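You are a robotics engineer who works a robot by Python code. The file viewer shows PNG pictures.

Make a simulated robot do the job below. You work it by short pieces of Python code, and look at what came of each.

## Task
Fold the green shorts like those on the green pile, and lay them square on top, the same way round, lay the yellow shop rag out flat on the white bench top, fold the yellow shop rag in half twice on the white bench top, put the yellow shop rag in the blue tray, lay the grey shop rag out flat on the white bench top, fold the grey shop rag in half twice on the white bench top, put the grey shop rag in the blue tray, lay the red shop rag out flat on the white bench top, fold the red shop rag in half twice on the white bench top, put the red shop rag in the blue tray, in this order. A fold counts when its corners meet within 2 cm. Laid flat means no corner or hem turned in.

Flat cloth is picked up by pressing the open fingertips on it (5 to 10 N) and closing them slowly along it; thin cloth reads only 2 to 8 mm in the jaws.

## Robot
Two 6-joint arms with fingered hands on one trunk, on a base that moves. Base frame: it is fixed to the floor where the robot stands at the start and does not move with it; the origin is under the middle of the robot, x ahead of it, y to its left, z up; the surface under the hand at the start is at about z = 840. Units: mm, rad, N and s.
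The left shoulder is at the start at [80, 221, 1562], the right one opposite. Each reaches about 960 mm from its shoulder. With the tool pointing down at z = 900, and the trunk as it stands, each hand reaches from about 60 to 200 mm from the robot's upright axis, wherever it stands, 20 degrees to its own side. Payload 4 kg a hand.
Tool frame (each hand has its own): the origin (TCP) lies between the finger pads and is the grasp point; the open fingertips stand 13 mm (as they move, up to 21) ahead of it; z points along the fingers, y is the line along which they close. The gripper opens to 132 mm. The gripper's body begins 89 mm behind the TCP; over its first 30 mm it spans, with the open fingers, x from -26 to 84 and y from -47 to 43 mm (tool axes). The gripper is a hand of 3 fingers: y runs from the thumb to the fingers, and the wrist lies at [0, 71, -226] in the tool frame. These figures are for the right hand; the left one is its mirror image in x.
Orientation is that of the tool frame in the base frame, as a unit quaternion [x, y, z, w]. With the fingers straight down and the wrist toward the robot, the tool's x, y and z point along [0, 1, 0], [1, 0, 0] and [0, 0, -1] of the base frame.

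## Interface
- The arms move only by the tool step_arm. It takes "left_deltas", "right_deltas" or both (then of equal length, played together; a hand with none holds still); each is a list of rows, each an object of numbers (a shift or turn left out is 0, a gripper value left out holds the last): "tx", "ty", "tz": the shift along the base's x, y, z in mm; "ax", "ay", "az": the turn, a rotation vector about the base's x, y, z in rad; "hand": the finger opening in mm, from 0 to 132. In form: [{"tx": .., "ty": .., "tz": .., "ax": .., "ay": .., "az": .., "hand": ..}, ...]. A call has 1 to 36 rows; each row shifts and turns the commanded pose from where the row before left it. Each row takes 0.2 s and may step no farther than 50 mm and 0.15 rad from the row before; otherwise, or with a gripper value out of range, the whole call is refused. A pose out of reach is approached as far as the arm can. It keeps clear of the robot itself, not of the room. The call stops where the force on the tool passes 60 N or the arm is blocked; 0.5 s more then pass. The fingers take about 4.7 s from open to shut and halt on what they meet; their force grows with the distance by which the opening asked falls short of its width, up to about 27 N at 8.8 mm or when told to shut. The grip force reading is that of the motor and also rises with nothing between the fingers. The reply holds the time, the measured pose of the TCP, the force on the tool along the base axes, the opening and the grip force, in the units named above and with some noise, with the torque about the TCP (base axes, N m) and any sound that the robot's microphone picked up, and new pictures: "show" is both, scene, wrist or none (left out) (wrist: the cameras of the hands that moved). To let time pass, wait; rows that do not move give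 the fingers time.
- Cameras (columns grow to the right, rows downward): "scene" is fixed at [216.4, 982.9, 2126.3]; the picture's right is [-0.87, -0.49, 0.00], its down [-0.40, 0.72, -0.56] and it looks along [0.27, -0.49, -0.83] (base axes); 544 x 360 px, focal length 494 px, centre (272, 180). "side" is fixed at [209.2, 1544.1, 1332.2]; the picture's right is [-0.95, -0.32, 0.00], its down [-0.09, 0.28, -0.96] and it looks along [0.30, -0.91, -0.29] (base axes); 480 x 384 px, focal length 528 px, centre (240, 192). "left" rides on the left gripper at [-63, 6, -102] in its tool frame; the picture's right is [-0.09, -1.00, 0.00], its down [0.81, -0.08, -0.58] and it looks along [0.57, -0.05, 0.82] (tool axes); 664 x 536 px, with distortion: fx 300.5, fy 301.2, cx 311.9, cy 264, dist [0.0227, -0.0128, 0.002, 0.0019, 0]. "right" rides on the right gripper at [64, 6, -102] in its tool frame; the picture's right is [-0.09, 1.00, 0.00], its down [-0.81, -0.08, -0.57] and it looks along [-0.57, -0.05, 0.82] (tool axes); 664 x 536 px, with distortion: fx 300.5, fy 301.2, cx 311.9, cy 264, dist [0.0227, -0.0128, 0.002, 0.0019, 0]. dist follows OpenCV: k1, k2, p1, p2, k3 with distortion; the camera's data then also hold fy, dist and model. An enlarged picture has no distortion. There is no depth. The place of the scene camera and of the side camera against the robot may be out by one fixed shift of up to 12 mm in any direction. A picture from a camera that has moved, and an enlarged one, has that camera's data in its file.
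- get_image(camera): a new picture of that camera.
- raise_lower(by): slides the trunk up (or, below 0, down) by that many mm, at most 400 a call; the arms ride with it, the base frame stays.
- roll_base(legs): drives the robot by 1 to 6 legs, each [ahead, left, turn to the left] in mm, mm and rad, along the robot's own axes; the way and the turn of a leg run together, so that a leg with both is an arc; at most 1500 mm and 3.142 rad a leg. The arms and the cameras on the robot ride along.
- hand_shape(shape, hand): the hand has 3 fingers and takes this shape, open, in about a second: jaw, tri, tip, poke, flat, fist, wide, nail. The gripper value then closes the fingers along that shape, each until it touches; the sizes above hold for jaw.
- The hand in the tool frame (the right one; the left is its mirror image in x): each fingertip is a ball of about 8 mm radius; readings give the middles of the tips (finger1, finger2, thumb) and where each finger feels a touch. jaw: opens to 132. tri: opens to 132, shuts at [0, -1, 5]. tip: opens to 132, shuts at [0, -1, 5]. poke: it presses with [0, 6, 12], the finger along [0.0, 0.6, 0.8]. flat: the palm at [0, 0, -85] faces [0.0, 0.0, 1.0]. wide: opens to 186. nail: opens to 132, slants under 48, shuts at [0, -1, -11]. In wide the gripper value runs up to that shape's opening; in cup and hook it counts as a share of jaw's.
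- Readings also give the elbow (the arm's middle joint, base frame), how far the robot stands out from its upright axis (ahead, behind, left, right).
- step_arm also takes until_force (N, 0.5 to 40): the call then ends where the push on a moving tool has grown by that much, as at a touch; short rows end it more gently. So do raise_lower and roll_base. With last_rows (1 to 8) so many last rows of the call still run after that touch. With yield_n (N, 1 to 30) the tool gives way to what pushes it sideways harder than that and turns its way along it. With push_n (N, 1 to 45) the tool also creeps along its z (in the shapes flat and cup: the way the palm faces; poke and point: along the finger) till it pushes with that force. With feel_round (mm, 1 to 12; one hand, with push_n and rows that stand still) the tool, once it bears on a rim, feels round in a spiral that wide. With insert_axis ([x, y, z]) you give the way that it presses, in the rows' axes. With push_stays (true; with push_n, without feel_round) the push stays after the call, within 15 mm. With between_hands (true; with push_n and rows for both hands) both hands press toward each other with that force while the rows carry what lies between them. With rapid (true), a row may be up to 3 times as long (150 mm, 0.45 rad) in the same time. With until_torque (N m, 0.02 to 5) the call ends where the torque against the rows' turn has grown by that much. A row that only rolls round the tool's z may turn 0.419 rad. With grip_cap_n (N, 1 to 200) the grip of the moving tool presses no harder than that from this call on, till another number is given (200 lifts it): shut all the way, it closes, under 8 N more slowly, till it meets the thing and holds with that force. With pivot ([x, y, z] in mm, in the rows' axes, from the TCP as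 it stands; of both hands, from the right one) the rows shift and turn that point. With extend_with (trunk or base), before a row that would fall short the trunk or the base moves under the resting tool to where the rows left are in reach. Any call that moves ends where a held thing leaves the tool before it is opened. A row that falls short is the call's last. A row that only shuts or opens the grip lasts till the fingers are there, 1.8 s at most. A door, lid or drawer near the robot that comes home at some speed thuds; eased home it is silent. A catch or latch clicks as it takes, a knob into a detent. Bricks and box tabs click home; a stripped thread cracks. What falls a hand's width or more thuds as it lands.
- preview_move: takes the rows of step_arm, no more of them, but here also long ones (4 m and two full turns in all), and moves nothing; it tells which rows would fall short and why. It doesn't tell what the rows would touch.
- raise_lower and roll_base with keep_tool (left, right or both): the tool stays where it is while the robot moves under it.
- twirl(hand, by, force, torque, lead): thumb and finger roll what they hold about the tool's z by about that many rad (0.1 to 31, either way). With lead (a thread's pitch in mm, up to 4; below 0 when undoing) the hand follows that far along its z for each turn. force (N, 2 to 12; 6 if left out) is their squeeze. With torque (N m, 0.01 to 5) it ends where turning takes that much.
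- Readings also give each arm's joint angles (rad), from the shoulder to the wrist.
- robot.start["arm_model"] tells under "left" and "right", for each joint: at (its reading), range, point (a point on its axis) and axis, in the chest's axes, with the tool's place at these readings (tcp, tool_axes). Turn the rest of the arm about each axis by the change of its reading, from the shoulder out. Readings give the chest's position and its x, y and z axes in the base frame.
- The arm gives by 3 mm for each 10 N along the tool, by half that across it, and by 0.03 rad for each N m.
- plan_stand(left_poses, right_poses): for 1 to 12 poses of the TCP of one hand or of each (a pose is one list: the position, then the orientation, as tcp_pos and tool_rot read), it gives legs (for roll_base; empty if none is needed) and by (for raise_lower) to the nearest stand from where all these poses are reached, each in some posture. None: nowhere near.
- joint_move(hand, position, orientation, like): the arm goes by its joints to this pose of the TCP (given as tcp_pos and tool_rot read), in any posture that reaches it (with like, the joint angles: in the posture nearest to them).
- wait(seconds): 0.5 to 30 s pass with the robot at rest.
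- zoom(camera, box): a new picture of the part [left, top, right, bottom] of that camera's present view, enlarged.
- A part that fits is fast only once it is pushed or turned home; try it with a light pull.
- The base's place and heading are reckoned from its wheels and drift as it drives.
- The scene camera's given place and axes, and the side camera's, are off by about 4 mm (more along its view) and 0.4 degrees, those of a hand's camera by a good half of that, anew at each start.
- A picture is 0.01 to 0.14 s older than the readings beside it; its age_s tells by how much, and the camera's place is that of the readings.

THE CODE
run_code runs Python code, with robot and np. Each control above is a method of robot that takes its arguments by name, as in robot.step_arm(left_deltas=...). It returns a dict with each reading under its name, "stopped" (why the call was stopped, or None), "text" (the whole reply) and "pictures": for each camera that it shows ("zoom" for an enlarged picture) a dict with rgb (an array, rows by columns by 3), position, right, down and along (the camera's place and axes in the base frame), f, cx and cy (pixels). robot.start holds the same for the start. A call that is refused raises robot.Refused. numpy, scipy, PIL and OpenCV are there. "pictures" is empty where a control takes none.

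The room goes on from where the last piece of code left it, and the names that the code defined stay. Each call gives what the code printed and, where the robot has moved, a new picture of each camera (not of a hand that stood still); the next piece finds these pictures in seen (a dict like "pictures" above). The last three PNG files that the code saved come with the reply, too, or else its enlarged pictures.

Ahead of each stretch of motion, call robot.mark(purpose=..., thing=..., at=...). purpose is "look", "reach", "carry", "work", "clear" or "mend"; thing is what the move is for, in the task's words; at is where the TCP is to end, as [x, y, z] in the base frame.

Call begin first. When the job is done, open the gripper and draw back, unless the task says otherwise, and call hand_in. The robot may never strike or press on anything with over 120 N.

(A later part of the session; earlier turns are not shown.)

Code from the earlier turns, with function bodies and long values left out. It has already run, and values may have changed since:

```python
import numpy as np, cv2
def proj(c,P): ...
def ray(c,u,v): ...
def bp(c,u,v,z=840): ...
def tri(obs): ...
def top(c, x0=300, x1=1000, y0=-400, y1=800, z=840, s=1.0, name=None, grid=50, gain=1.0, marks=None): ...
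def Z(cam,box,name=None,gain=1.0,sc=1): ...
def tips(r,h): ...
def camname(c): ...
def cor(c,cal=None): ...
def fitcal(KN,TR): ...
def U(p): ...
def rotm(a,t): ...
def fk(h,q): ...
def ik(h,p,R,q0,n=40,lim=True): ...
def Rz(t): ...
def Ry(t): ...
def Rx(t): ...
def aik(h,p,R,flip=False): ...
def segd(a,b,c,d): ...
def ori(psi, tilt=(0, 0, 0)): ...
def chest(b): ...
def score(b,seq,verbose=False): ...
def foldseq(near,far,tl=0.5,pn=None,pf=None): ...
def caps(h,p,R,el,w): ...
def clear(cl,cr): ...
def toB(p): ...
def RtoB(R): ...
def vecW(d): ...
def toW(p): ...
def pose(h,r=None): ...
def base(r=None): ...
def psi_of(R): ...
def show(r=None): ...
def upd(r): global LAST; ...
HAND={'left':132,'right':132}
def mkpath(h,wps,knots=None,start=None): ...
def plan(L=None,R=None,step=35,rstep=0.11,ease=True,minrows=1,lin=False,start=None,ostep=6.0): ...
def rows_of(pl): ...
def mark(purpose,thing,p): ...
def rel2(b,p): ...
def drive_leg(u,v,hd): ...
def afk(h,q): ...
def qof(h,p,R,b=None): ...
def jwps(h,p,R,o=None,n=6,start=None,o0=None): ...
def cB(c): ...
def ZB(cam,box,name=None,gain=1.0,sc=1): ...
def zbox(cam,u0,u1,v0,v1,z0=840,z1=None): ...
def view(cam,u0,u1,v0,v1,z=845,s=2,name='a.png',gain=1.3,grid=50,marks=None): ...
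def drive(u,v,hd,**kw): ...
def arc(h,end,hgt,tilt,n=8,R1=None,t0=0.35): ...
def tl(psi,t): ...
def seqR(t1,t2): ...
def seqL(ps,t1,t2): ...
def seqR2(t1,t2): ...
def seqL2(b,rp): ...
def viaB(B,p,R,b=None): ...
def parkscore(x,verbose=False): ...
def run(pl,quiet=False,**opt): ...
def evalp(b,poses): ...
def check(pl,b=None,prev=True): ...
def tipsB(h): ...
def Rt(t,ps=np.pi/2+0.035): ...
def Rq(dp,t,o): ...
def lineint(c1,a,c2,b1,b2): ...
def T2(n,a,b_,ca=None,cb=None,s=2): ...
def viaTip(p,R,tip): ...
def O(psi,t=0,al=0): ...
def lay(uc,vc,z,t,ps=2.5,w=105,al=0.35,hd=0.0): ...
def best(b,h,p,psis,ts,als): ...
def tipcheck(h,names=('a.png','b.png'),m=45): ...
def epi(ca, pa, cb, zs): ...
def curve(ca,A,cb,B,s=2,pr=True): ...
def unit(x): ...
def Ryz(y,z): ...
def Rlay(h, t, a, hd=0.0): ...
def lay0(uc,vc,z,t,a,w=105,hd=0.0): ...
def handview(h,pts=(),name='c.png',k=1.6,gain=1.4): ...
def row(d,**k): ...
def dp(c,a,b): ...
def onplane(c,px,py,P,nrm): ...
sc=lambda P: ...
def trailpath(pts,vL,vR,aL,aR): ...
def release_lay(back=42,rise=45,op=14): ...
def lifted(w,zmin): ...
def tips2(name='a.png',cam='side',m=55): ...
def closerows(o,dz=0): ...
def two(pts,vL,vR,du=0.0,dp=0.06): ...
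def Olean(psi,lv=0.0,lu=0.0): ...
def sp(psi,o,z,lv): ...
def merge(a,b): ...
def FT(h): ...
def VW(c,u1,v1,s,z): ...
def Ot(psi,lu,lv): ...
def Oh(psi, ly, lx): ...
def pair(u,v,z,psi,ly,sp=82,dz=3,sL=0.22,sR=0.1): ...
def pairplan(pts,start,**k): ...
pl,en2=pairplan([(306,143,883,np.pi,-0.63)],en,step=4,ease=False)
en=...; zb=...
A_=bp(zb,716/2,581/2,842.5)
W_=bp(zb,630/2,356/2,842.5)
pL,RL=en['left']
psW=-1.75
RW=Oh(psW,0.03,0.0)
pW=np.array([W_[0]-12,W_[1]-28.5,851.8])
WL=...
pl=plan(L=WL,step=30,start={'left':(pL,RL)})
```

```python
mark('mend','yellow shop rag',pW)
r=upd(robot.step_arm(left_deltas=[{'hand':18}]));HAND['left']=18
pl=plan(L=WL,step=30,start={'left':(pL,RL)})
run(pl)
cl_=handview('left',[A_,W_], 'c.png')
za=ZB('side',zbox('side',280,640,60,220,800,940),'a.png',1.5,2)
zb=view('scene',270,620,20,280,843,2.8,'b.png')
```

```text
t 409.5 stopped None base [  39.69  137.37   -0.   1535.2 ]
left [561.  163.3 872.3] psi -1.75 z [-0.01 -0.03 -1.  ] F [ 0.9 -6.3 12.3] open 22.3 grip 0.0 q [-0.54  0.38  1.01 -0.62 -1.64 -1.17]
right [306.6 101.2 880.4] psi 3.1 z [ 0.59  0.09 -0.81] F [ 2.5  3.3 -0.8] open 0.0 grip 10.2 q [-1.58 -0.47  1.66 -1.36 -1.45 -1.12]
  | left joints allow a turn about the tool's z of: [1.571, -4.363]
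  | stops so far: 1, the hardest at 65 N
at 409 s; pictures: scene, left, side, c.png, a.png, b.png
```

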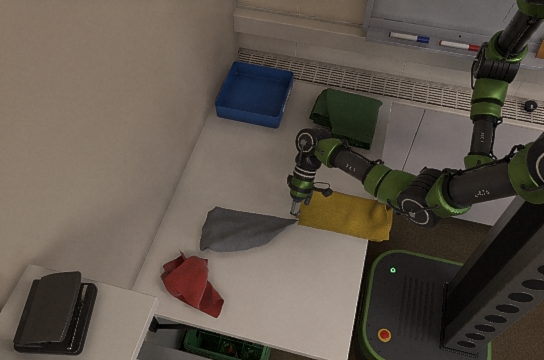

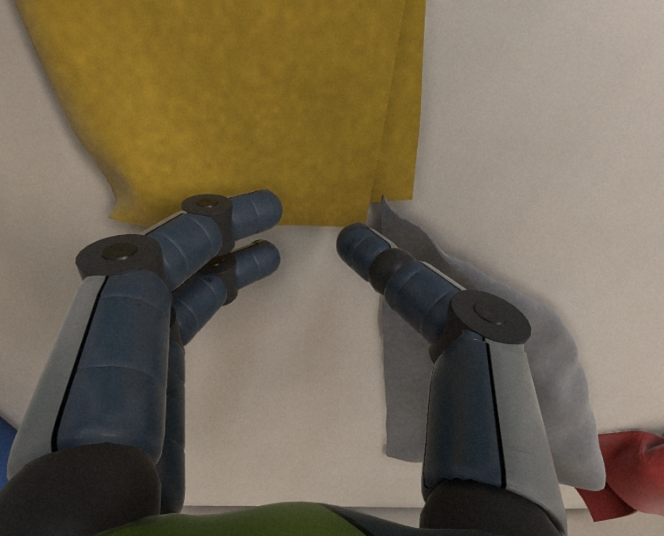

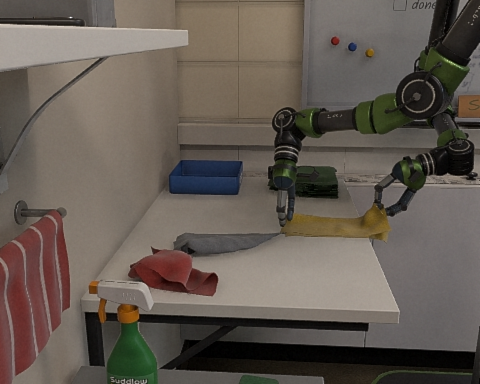

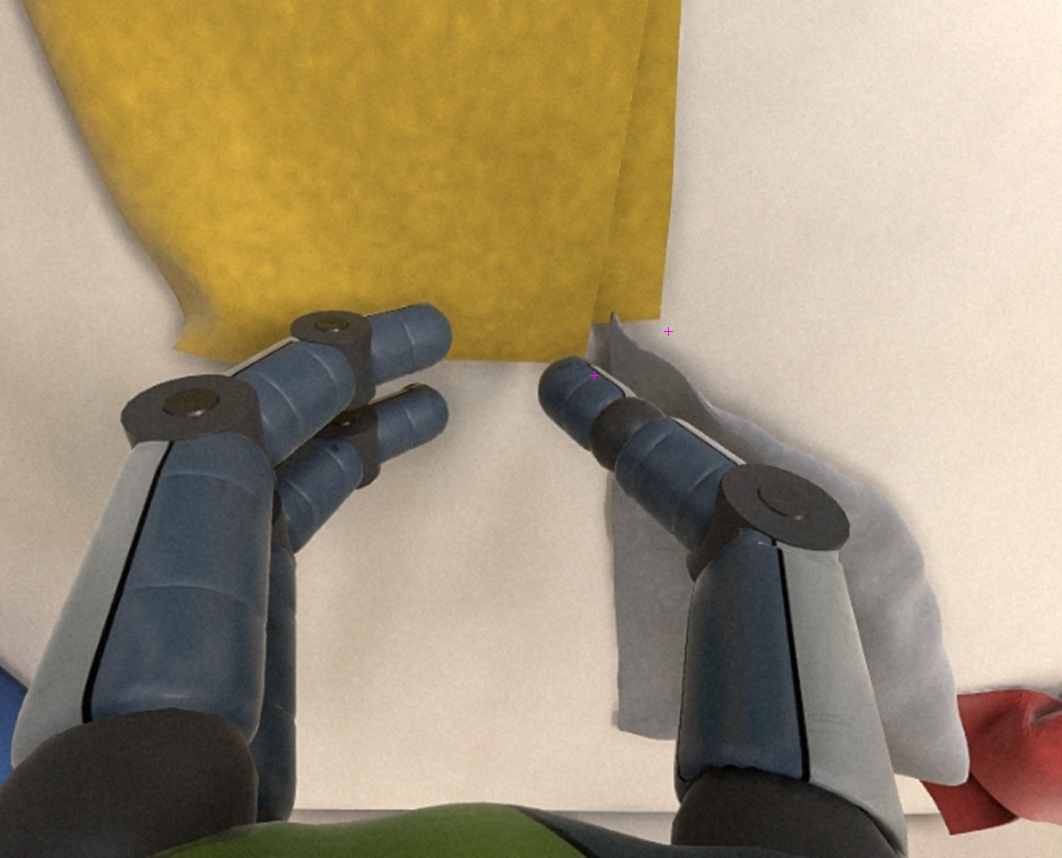

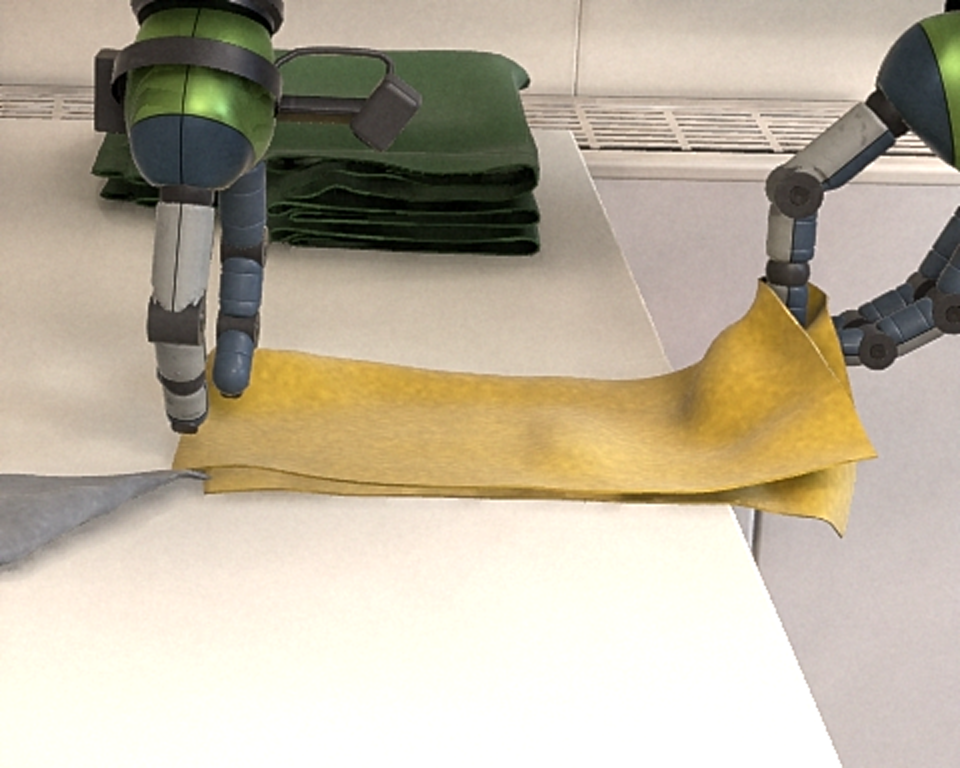

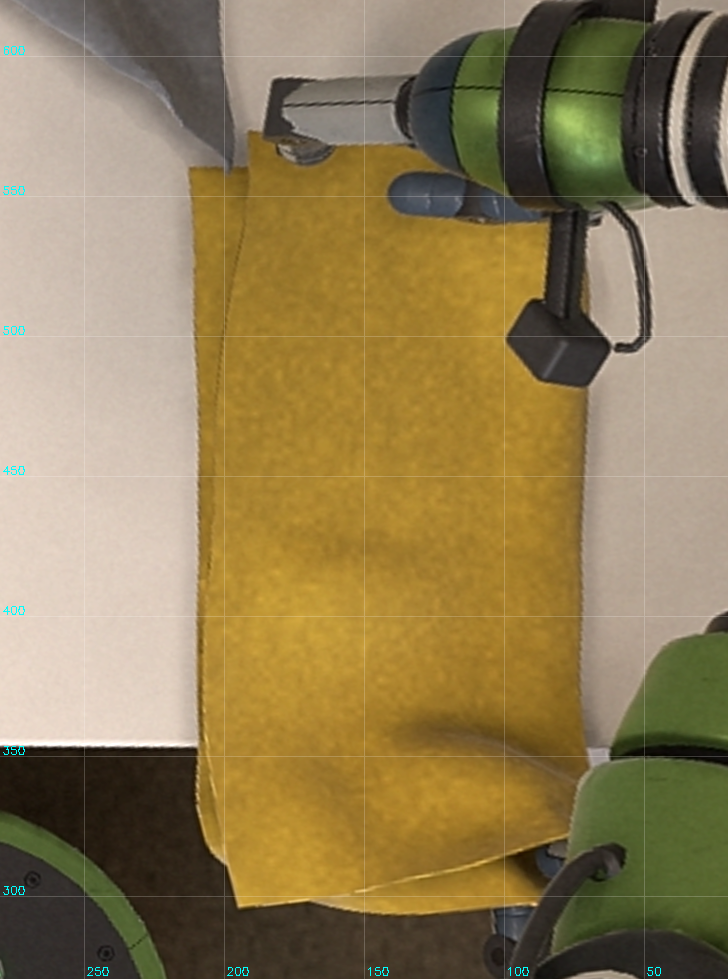

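```python
Ah=bp(cl_,661/1.6,319/1.6,842);Wh=bp(cl_,586/1.6,363/1.6,842);print(Ah,Wh,bp(cl_,593/1.6,323/1.6,842),bp(cl_,450/1.6,359/1.6,842),bp(cl_,613/1.6,313/1.6,843))
FL0,TL0=FT('left')
h0=pW+[0,0,20]
pW=np.array([Wh[0]-11.5,Wh[1]-29.5,852.0]);print(pW)
pl=plan(L=[(pW+[0,0,8],RW,23),(pW,RW,23)],step=6,start={'left':(h0,RW)})
run(pl)
print(FT('left')[0]-FL0,FT('left')[1]-TL0,tipsB('left'))
x=ZB('left',[200,130,460,340],'a.png',1.6,1.6)
```

```text
[556.2 210.  842. ] [568.9 188.9 842. ] [556.  190.7 842. ] [564.5 147.4 842. ] [552.9 196.1 843. ]
[557.4 159.4 852. ]
t 411.2 stopped None base [  38.48  137.47   -0.   1535.3 ]
left [557.2 159.5 855.7] psi -1.75 z [-0.01 -0.02 -1.  ] F [-0.9 -5.9 22.3] open 23.9 grip 0.0 q [-0.55  0.4   0.93 -0.62 -1.6  -1.13]
right [306.3 101.3 880.3] psi 3.1 z [ 0.59  0.09 -0.81] F [ 2.3  3.1 -1.1] open 0.0 grip 10.1 q [-1.58 -0.47  1.66 -1.36 -1.44 -1.12]
  | left joints allow a turn about the tool's z of: [1.571, -4.363]
  | stops so far: 1, the hardest at 65 N
[-1.74323795  0.44846568 10.        ] [ 0.08965337 -0.01273863  0.03      ] [[542.03758182 142.83297823 851.16786738]
 [566.21453353 138.28603255 851.15080949]
 [561.37837591 179.2230258  852.21578067]]
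at 411 s; pictures: scene, left, side, a.png
```

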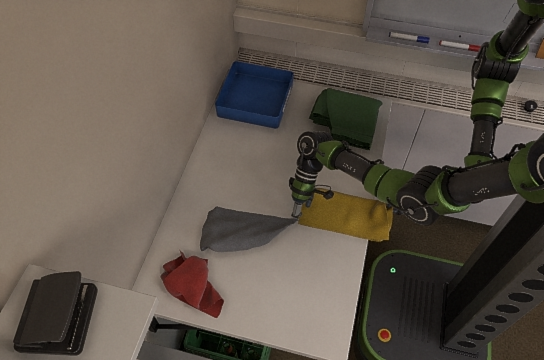

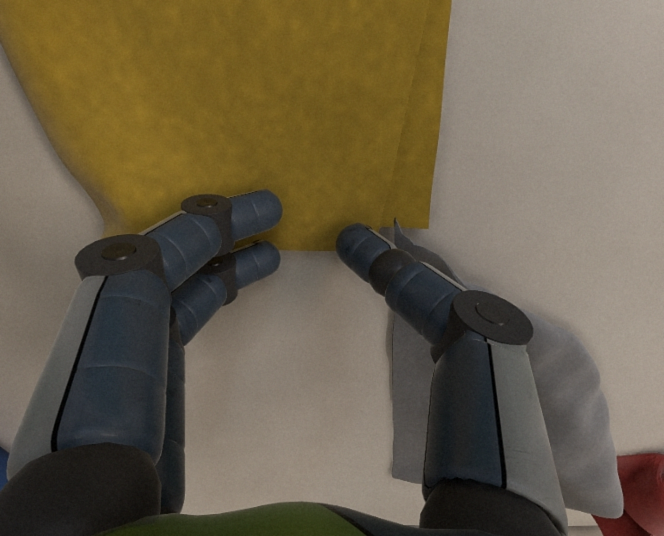

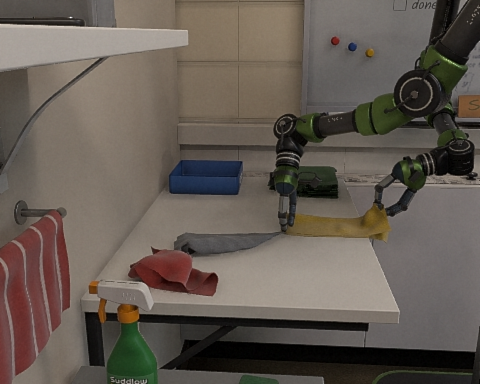

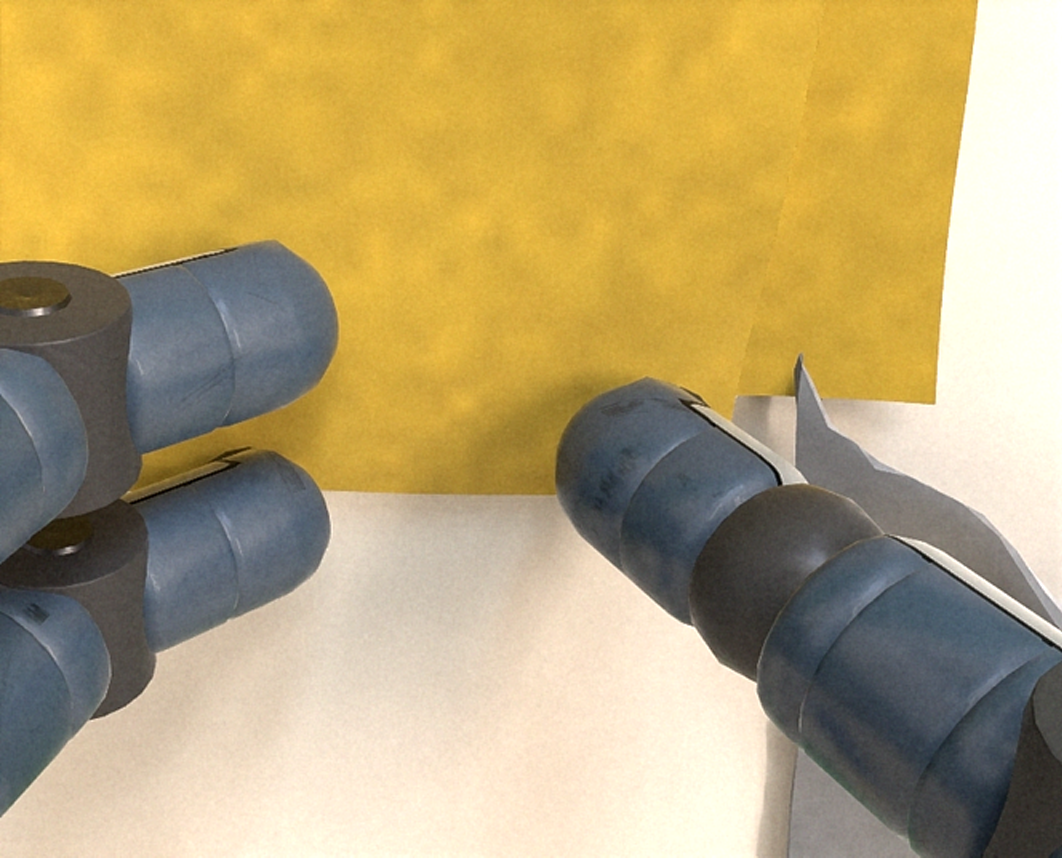

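```python
dL=RW[:,1]*11.5+[1.0,0,0]
rl=[row(dL/4,**({'hand':0} if i==0 else {})) for i in range(4)]+[{},{},{}]
r=upd(robot.step_arm(left_deltas=rl,grip_cap_n=10));HAND['left']=0
show()
x=ZB('left',[200,130,460,340],'a.png',1.6,1.6)
cW=pW+dL
pl=plan(L=[(cW+[0,1,16],RW,0)],step=6,start={'left':(cW,RW)},ease=False)
if not r['stopped']:
    run(pl)
    x=ZB('left',[200,130,460,340],'b.png',1.6,1.6)
    za=ZB('side',zbox('side',510,610,140,215,838,880),'c.png',1.5,2)
```

```text
t 413.2 stopped None base [  39.06  137.32   -0.   1535.1 ]
left [557.2 147.6 855.8] psi -1.75 z [-0.   -0.03 -1.  ] F [ 1.7 -6.  19.1] open 0.0 grip 10.4 q [-0.57  0.42  0.9  -0.61 -1.6  -1.1 ]
right [306.5 101.3 880.5] psi 3.1 z [ 0.59  0.09 -0.81] F [ 2.9  3.6 -0.5] open 0.0 grip 10.4 q [-1.58 -0.47  1.66 -1.36 -1.44 -1.12]
  | left joints allow a turn about the tool's z of: [1.745, -4.363]
  | stops so far: 1, the hardest at 65 N
t 414.4 stopped None base [  39.4   137.44   -0.   1535.2 ]
left [555.6 149.7 868.4] psi -1.75 z [-0.   -0.03 -1.  ] F [ 0.1 -6.4 13.6] open 0.0 grip 9.6 q [-0.57  0.39  0.98 -0.61 -1.64 -1.14]
right [306.4 101.3 880.6] psi 3.1 z [ 0.59  0.09 -0.81] F [ 2.2  3.2 -0.8] open 0.0 grip 9.4 q [-1.58 -0.47  1.66 -1.36 -1.45 -1.12]
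  | left joints allow a turn about the tool's z of: [1.745, -4.363]
  | stops so far: 1, the hardest at 65 N
at 414 s; pictures: scene, left, side, a.png, b.png, c.png
```

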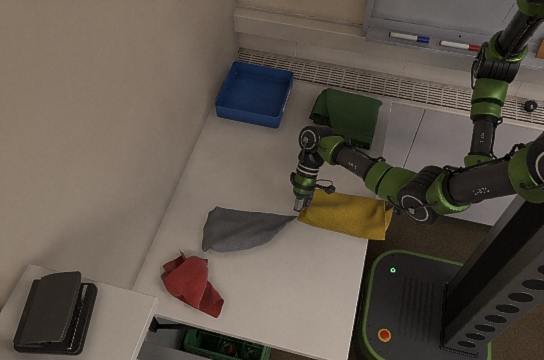

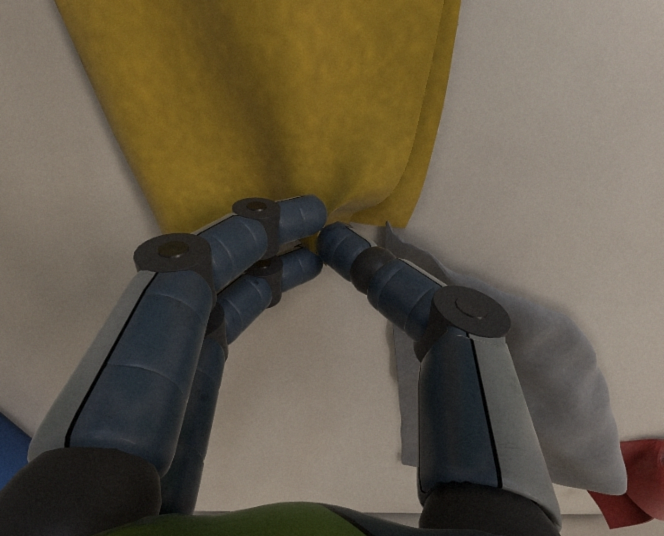

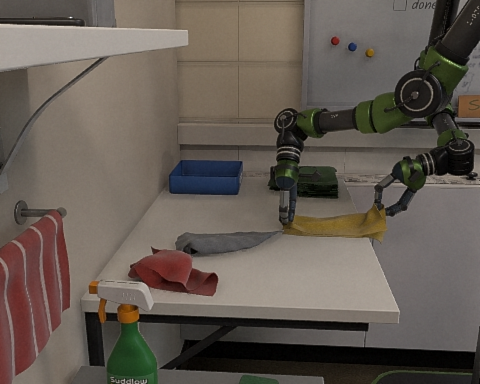

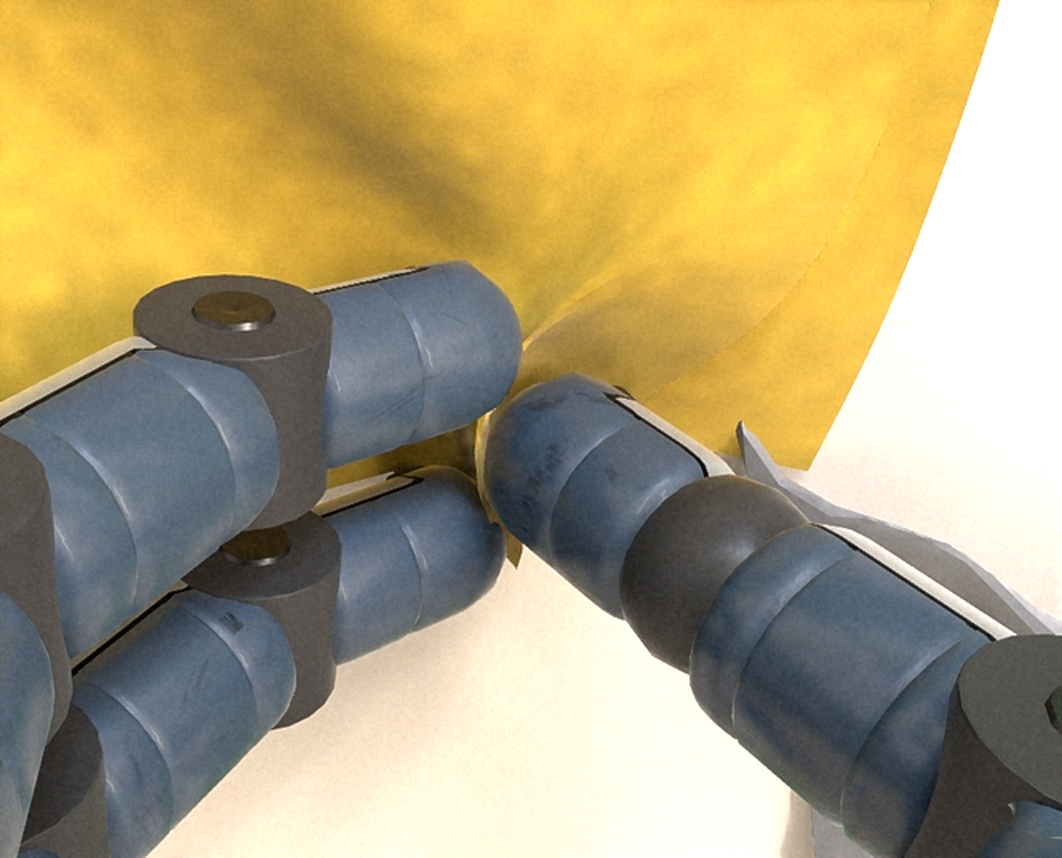

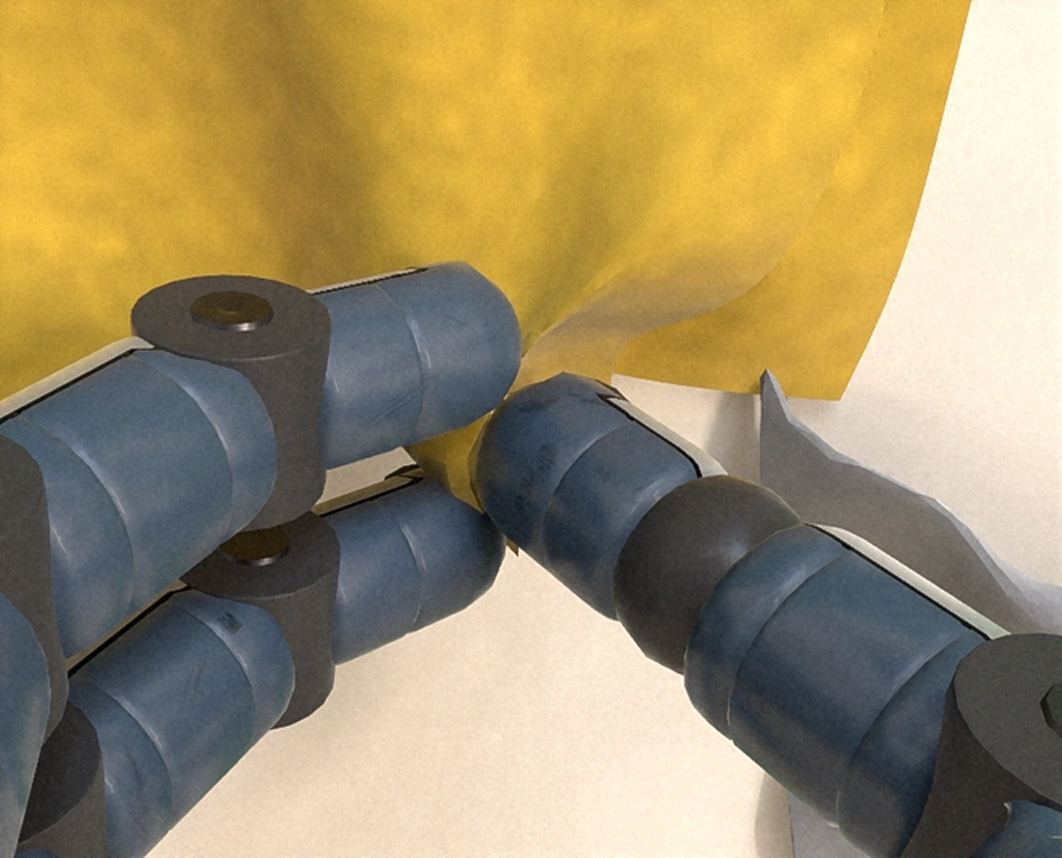

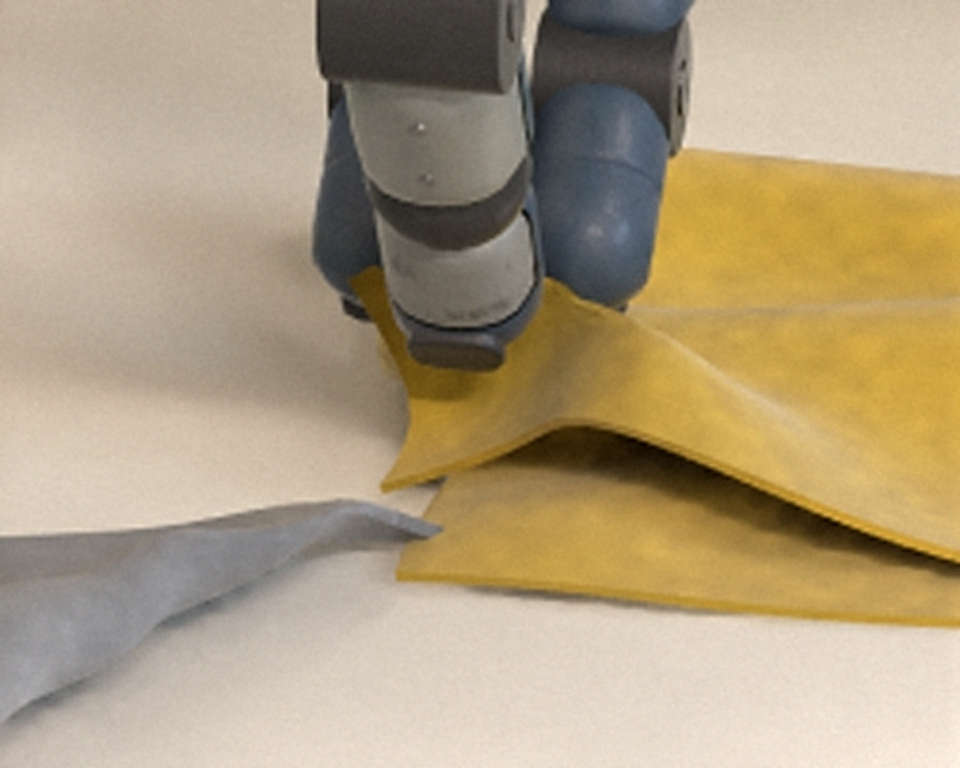

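```python
Ah=bp(x,840/1.6,398/1.6,842);print(Ah,bp(x,612/1.6,375/1.6,842))
zb=view('scene',270,620,20,280,843,2.8,'b.png')
tg=np.array([547.5,Ah[1]-21,866.]);RW2=Oh(psW+0.14,0.03,0)
pl=plan(L=[(tg,RW2,0),(tg+[0,1,-5],RW2,0)],step=6,start={'left':(cW+[0,1,16],RW)})
run(pl)
x=ZB('left',[200,130,460,340],'a.png',1.6,1.6)
za=ZB('side',zbox('side',510,610,140,215,838,880),'c.png',1.5,2)
zb=view('scene',270,620,20,280,843,2.8,'b.png')
```

```text
[562.8 193.  842. ] [558.  166.9 842. ]
t 416.4 stopped None base [  39.79  137.34   -0.   1535.2 ]
left [547.5 173.3 861.7] psi -1.61 z [-0.   -0.03 -1.  ] F [ 0.5 -6.8 14. ] open 0.0 grip 10.1 q [-0.53  0.36  1.   -0.58 -1.7  -1.06]
right [306.6 101.2 880.4] psi 3.1 z [ 0.59  0.09 -0.81] F [ 2.4  3.1 -0.6] open 0.0 grip 9.9 q [-1.58 -0.47  1.66 -1.36 -1.45 -1.12]
  | left joints allow a turn about the tool's z of: [1.745, -4.189]
  | stops so far: 1, the hardest at 65 N
at 416 s; pictures: scene, left, side, a.png, c.png, b.png
```

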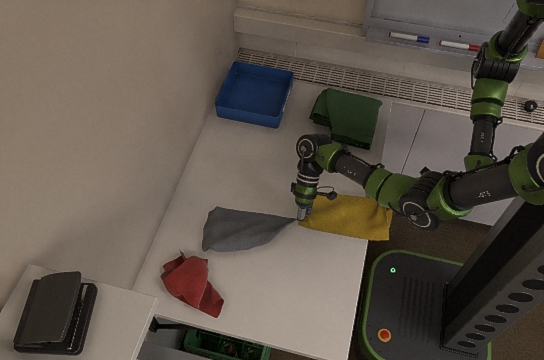

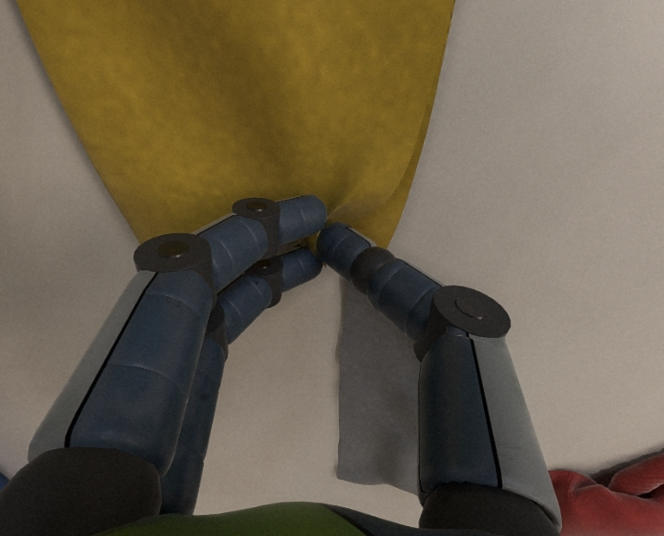

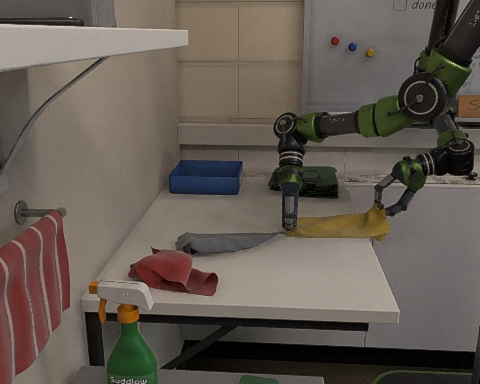

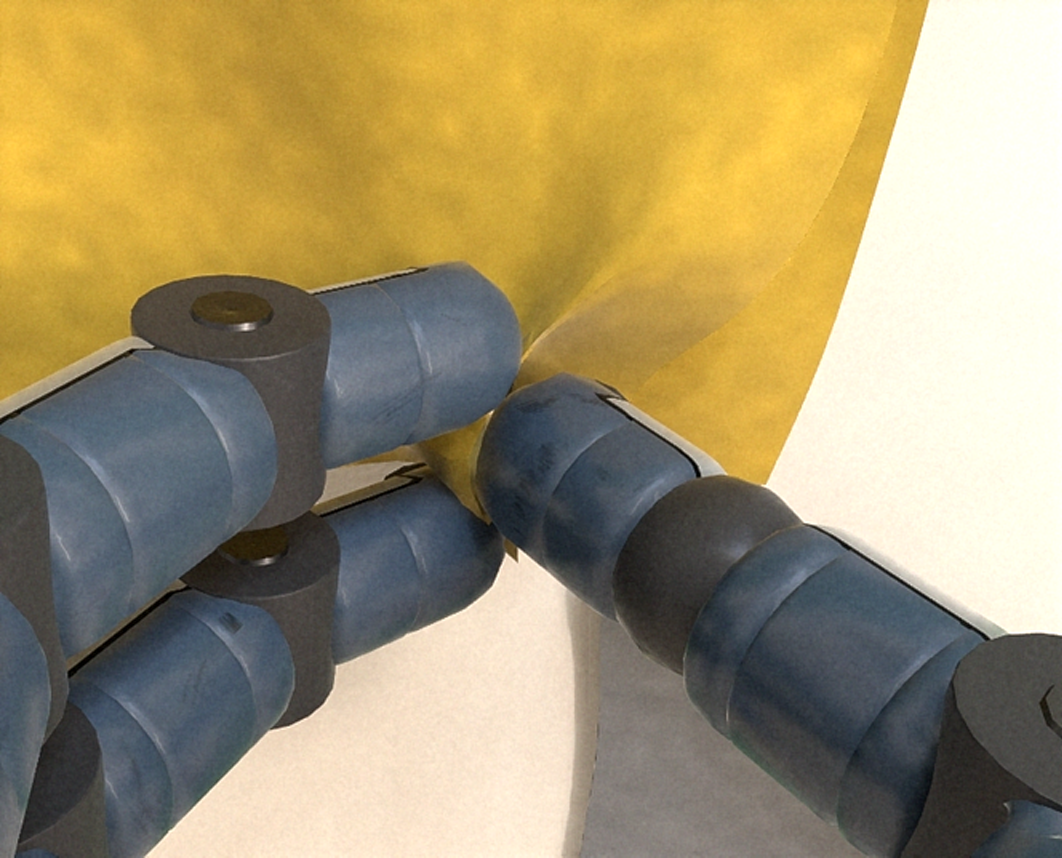

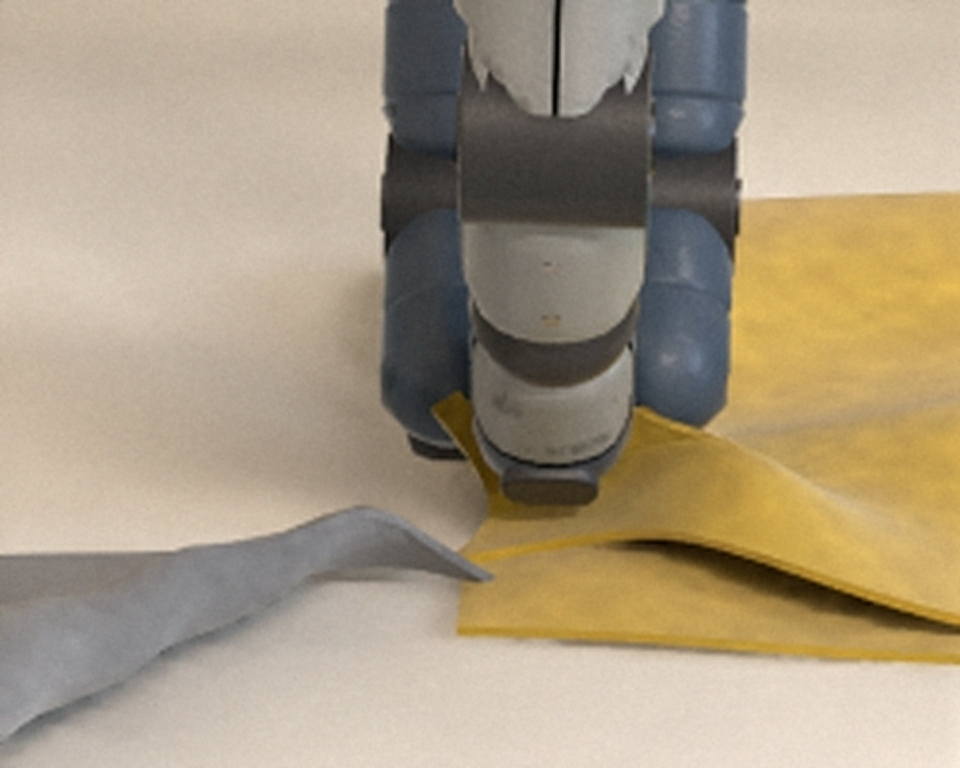

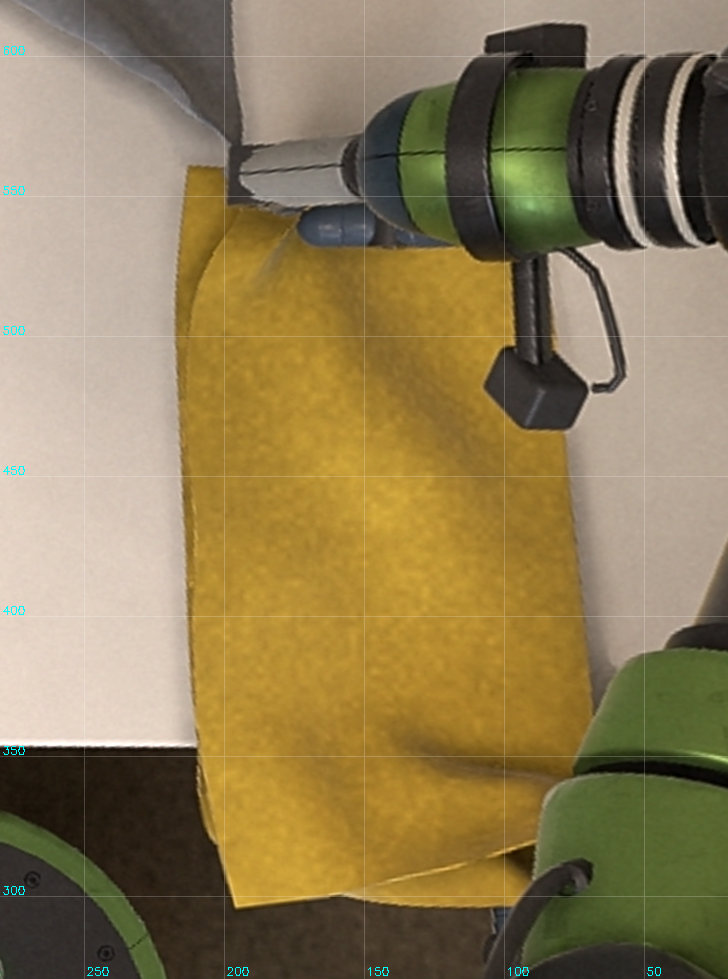

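```python
RW3=Oh(psW+0.14,-0.24,0)
t2=tg+[0,5,2]
pl=plan(L=[(tg+[0,1,3],Oh(psW+0.14,-0.1,0),0),(t2,RW3,0)],step=5,rstep=0.07,start={'left':(tg+[0,1,-5],RW2)},ease=False)
if check(pl):
    run(pl)
    x=ZB('left',[200,130,460,340],'a.png',1.6,1.6)
    za=ZB('side',zbox('side',510,610,160,225,838,880),'c.png',1.5,2)
    zb=ZB('scene',zbox('scene',520,600,170,230,840,850),'b.png',1.5,2)
```

```text
rows 4 margin(row,joint) {'left': (0.2, 4, 4)} clear (149, 2)
every row is in reach
t 417.7 stopped None base [  39.81  137.03   -0.   1535.2 ]
left [547.2 177.1 868.7] psi -1.61 z [ 0.01  0.24 -0.97] F [-0.6 -6.2 13.2] open 0.0 grip 10.2 q [-0.62  0.5   0.73 -0.76 -1.79 -0.93]
right [306.6 101.1 880.4] psi 3.1 z [ 0.59  0.09 -0.81] F [ 2.6  3.7 -0.8] open 0.0 grip 9.8 q [-1.58 -0.47  1.66 -1.36 -1.45 -1.12]
  | left joints allow a turn about the tool's z of: [1.92, -4.014]
  | stops so far: 1, the hardest at 65 N
at 418 s; pictures: scene, left, side, a.png, c.png, b.png
```

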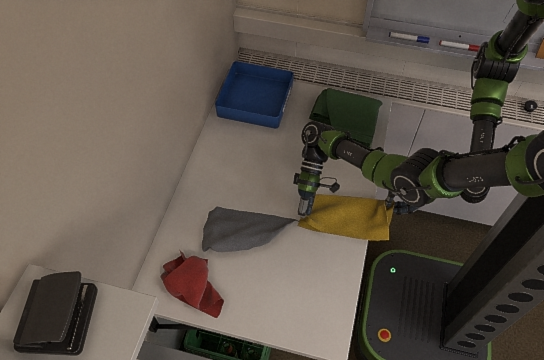

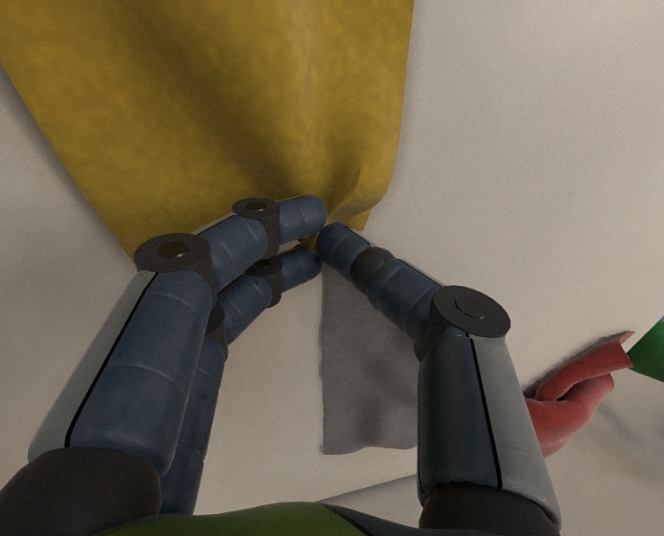

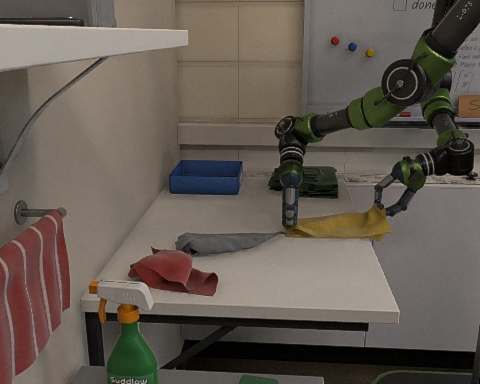

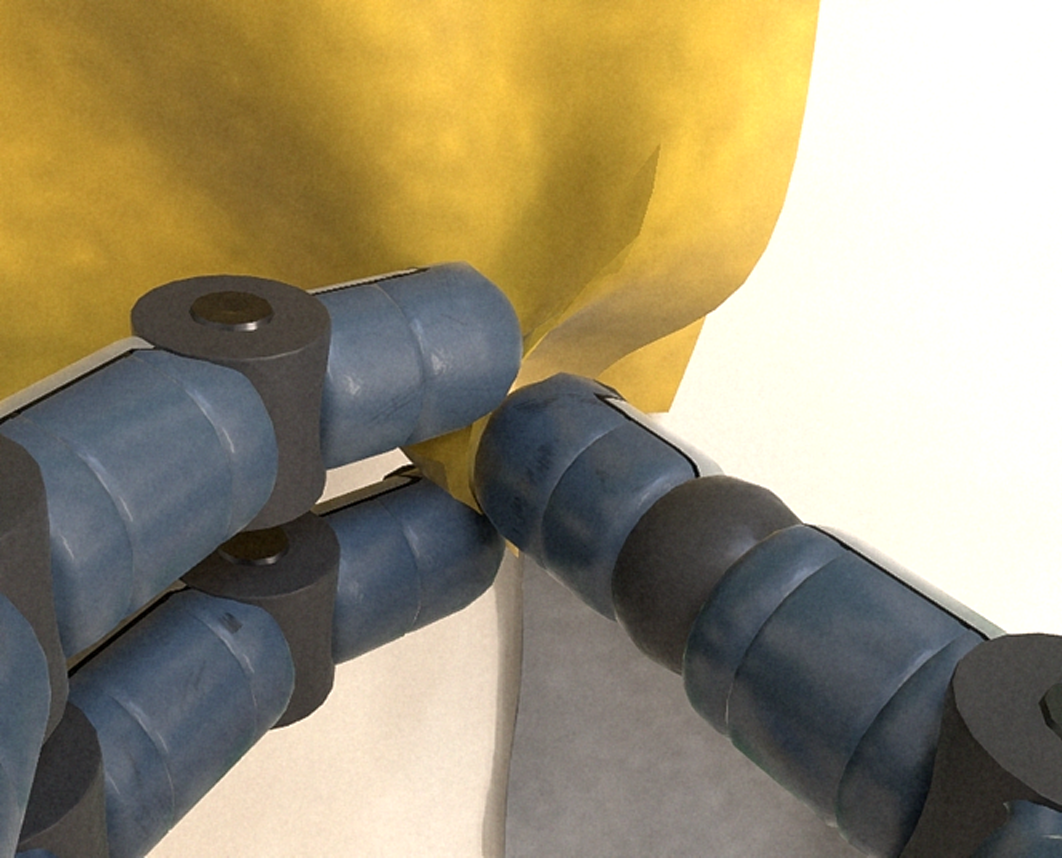

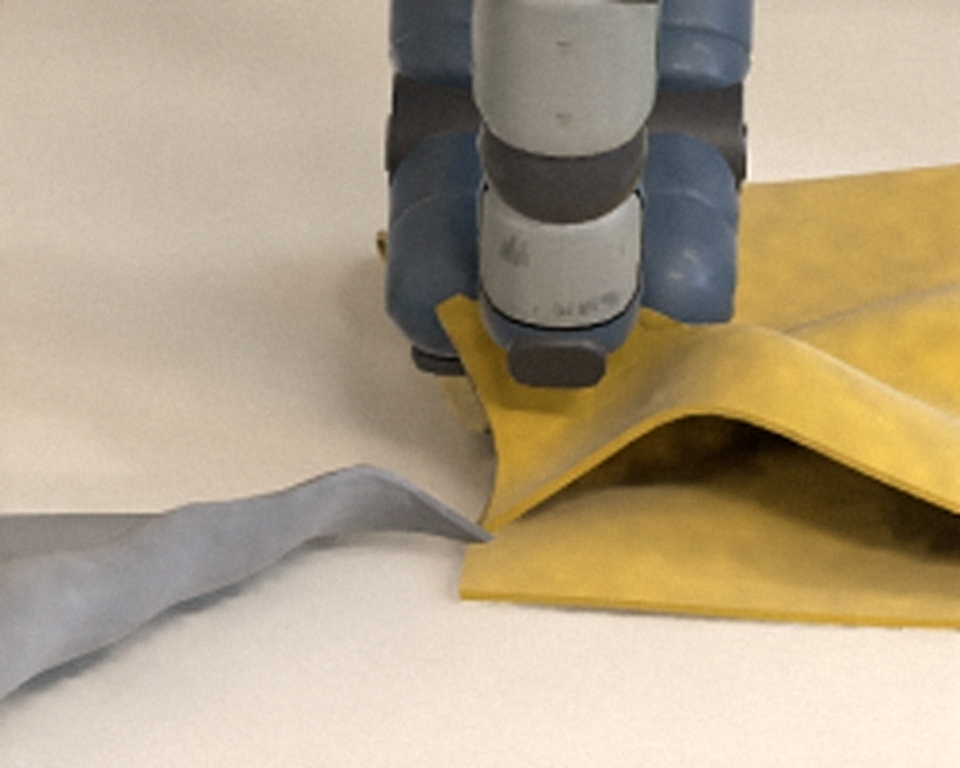

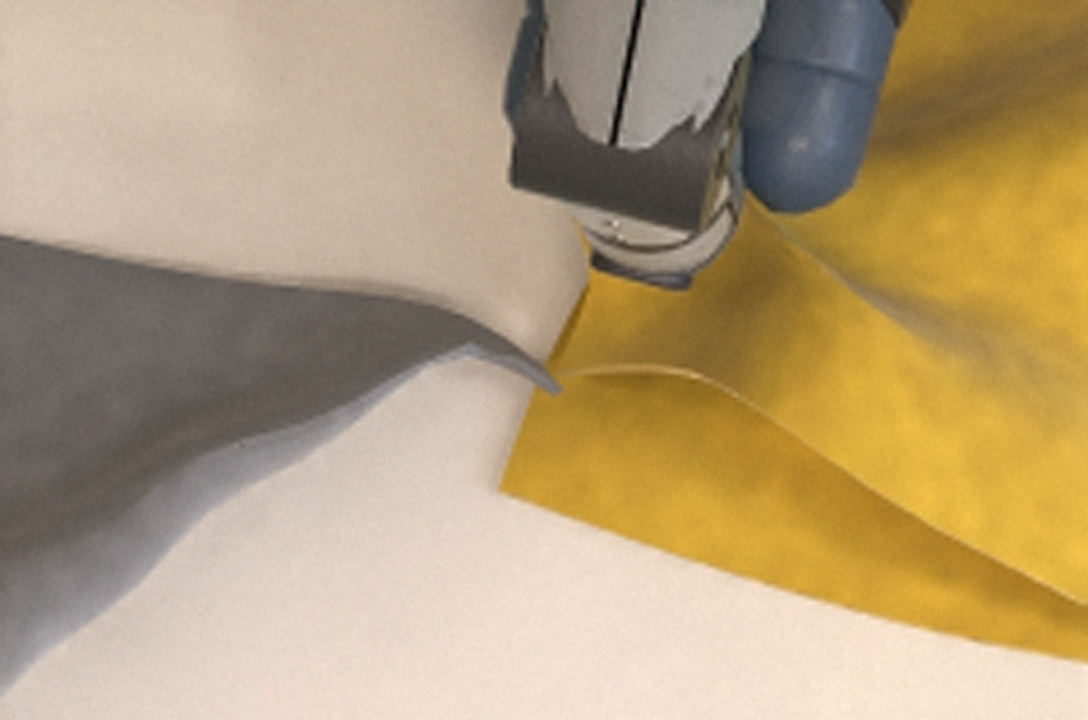

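```python
mark('clear','yellow shop rag',[420,260,930])
r=upd(robot.step_arm(left_deltas=[dict(hand=18,tz=-3),{},{}]));HAND['left']=18
WL=[(t2+[-2,3,16],Oh(psW+0.1,-0.15,0),24),(np.array([515,205,915.]),Oh(psW-0.2,-0.05,-0.1),30),(np.array([420,262,930.]),Oh(np.pi+0.5,-0.25,-0.3),36)]
pl=plan(L=WL,step=28,start={'left':(t2+[0,0,-3],RW3)})
if check(pl):
    run(pl)
    zb=view('scene',270,620,20,280,843,2.8,'b.png')
    za=ZB('side',zbox('side',280,640,60,220,800,940),'a.png',1.5,2)
    cl_=handview('left',[], 'c.png')
```

```text
rows 13 margin(row,joint) {'left': (0.18, 0, 4)} clear (117, 11)
every row is in reach
t 422.5 stopped None base [  38.    138.42   -0.   1535.2 ]
left [419.9 262.2 930.1] psi -2.6 z [ 0.35 -0.14 -0.93] F [ 0.7 -7.2 14. ] open 36.3 grip 0.1 q [-0.55 -0.5   1.99 -0.88 -0.91 -1.62]
right [306.1 101.9 880.6] psi 3.1 z [ 0.59  0.09 -0.81] F [ 2.5  3.5 -0.5] open 0.0 grip 10.3 q [-1.58 -0.47  1.66 -1.36 -1.44 -1.12]
  | left joints allow a turn about the tool's z of: [0.524, -5.236]
  | stops so far: 1, the hardest at 65 N
at 422 s; pictures: scene, left, side, b.png, a.png, c.png
```

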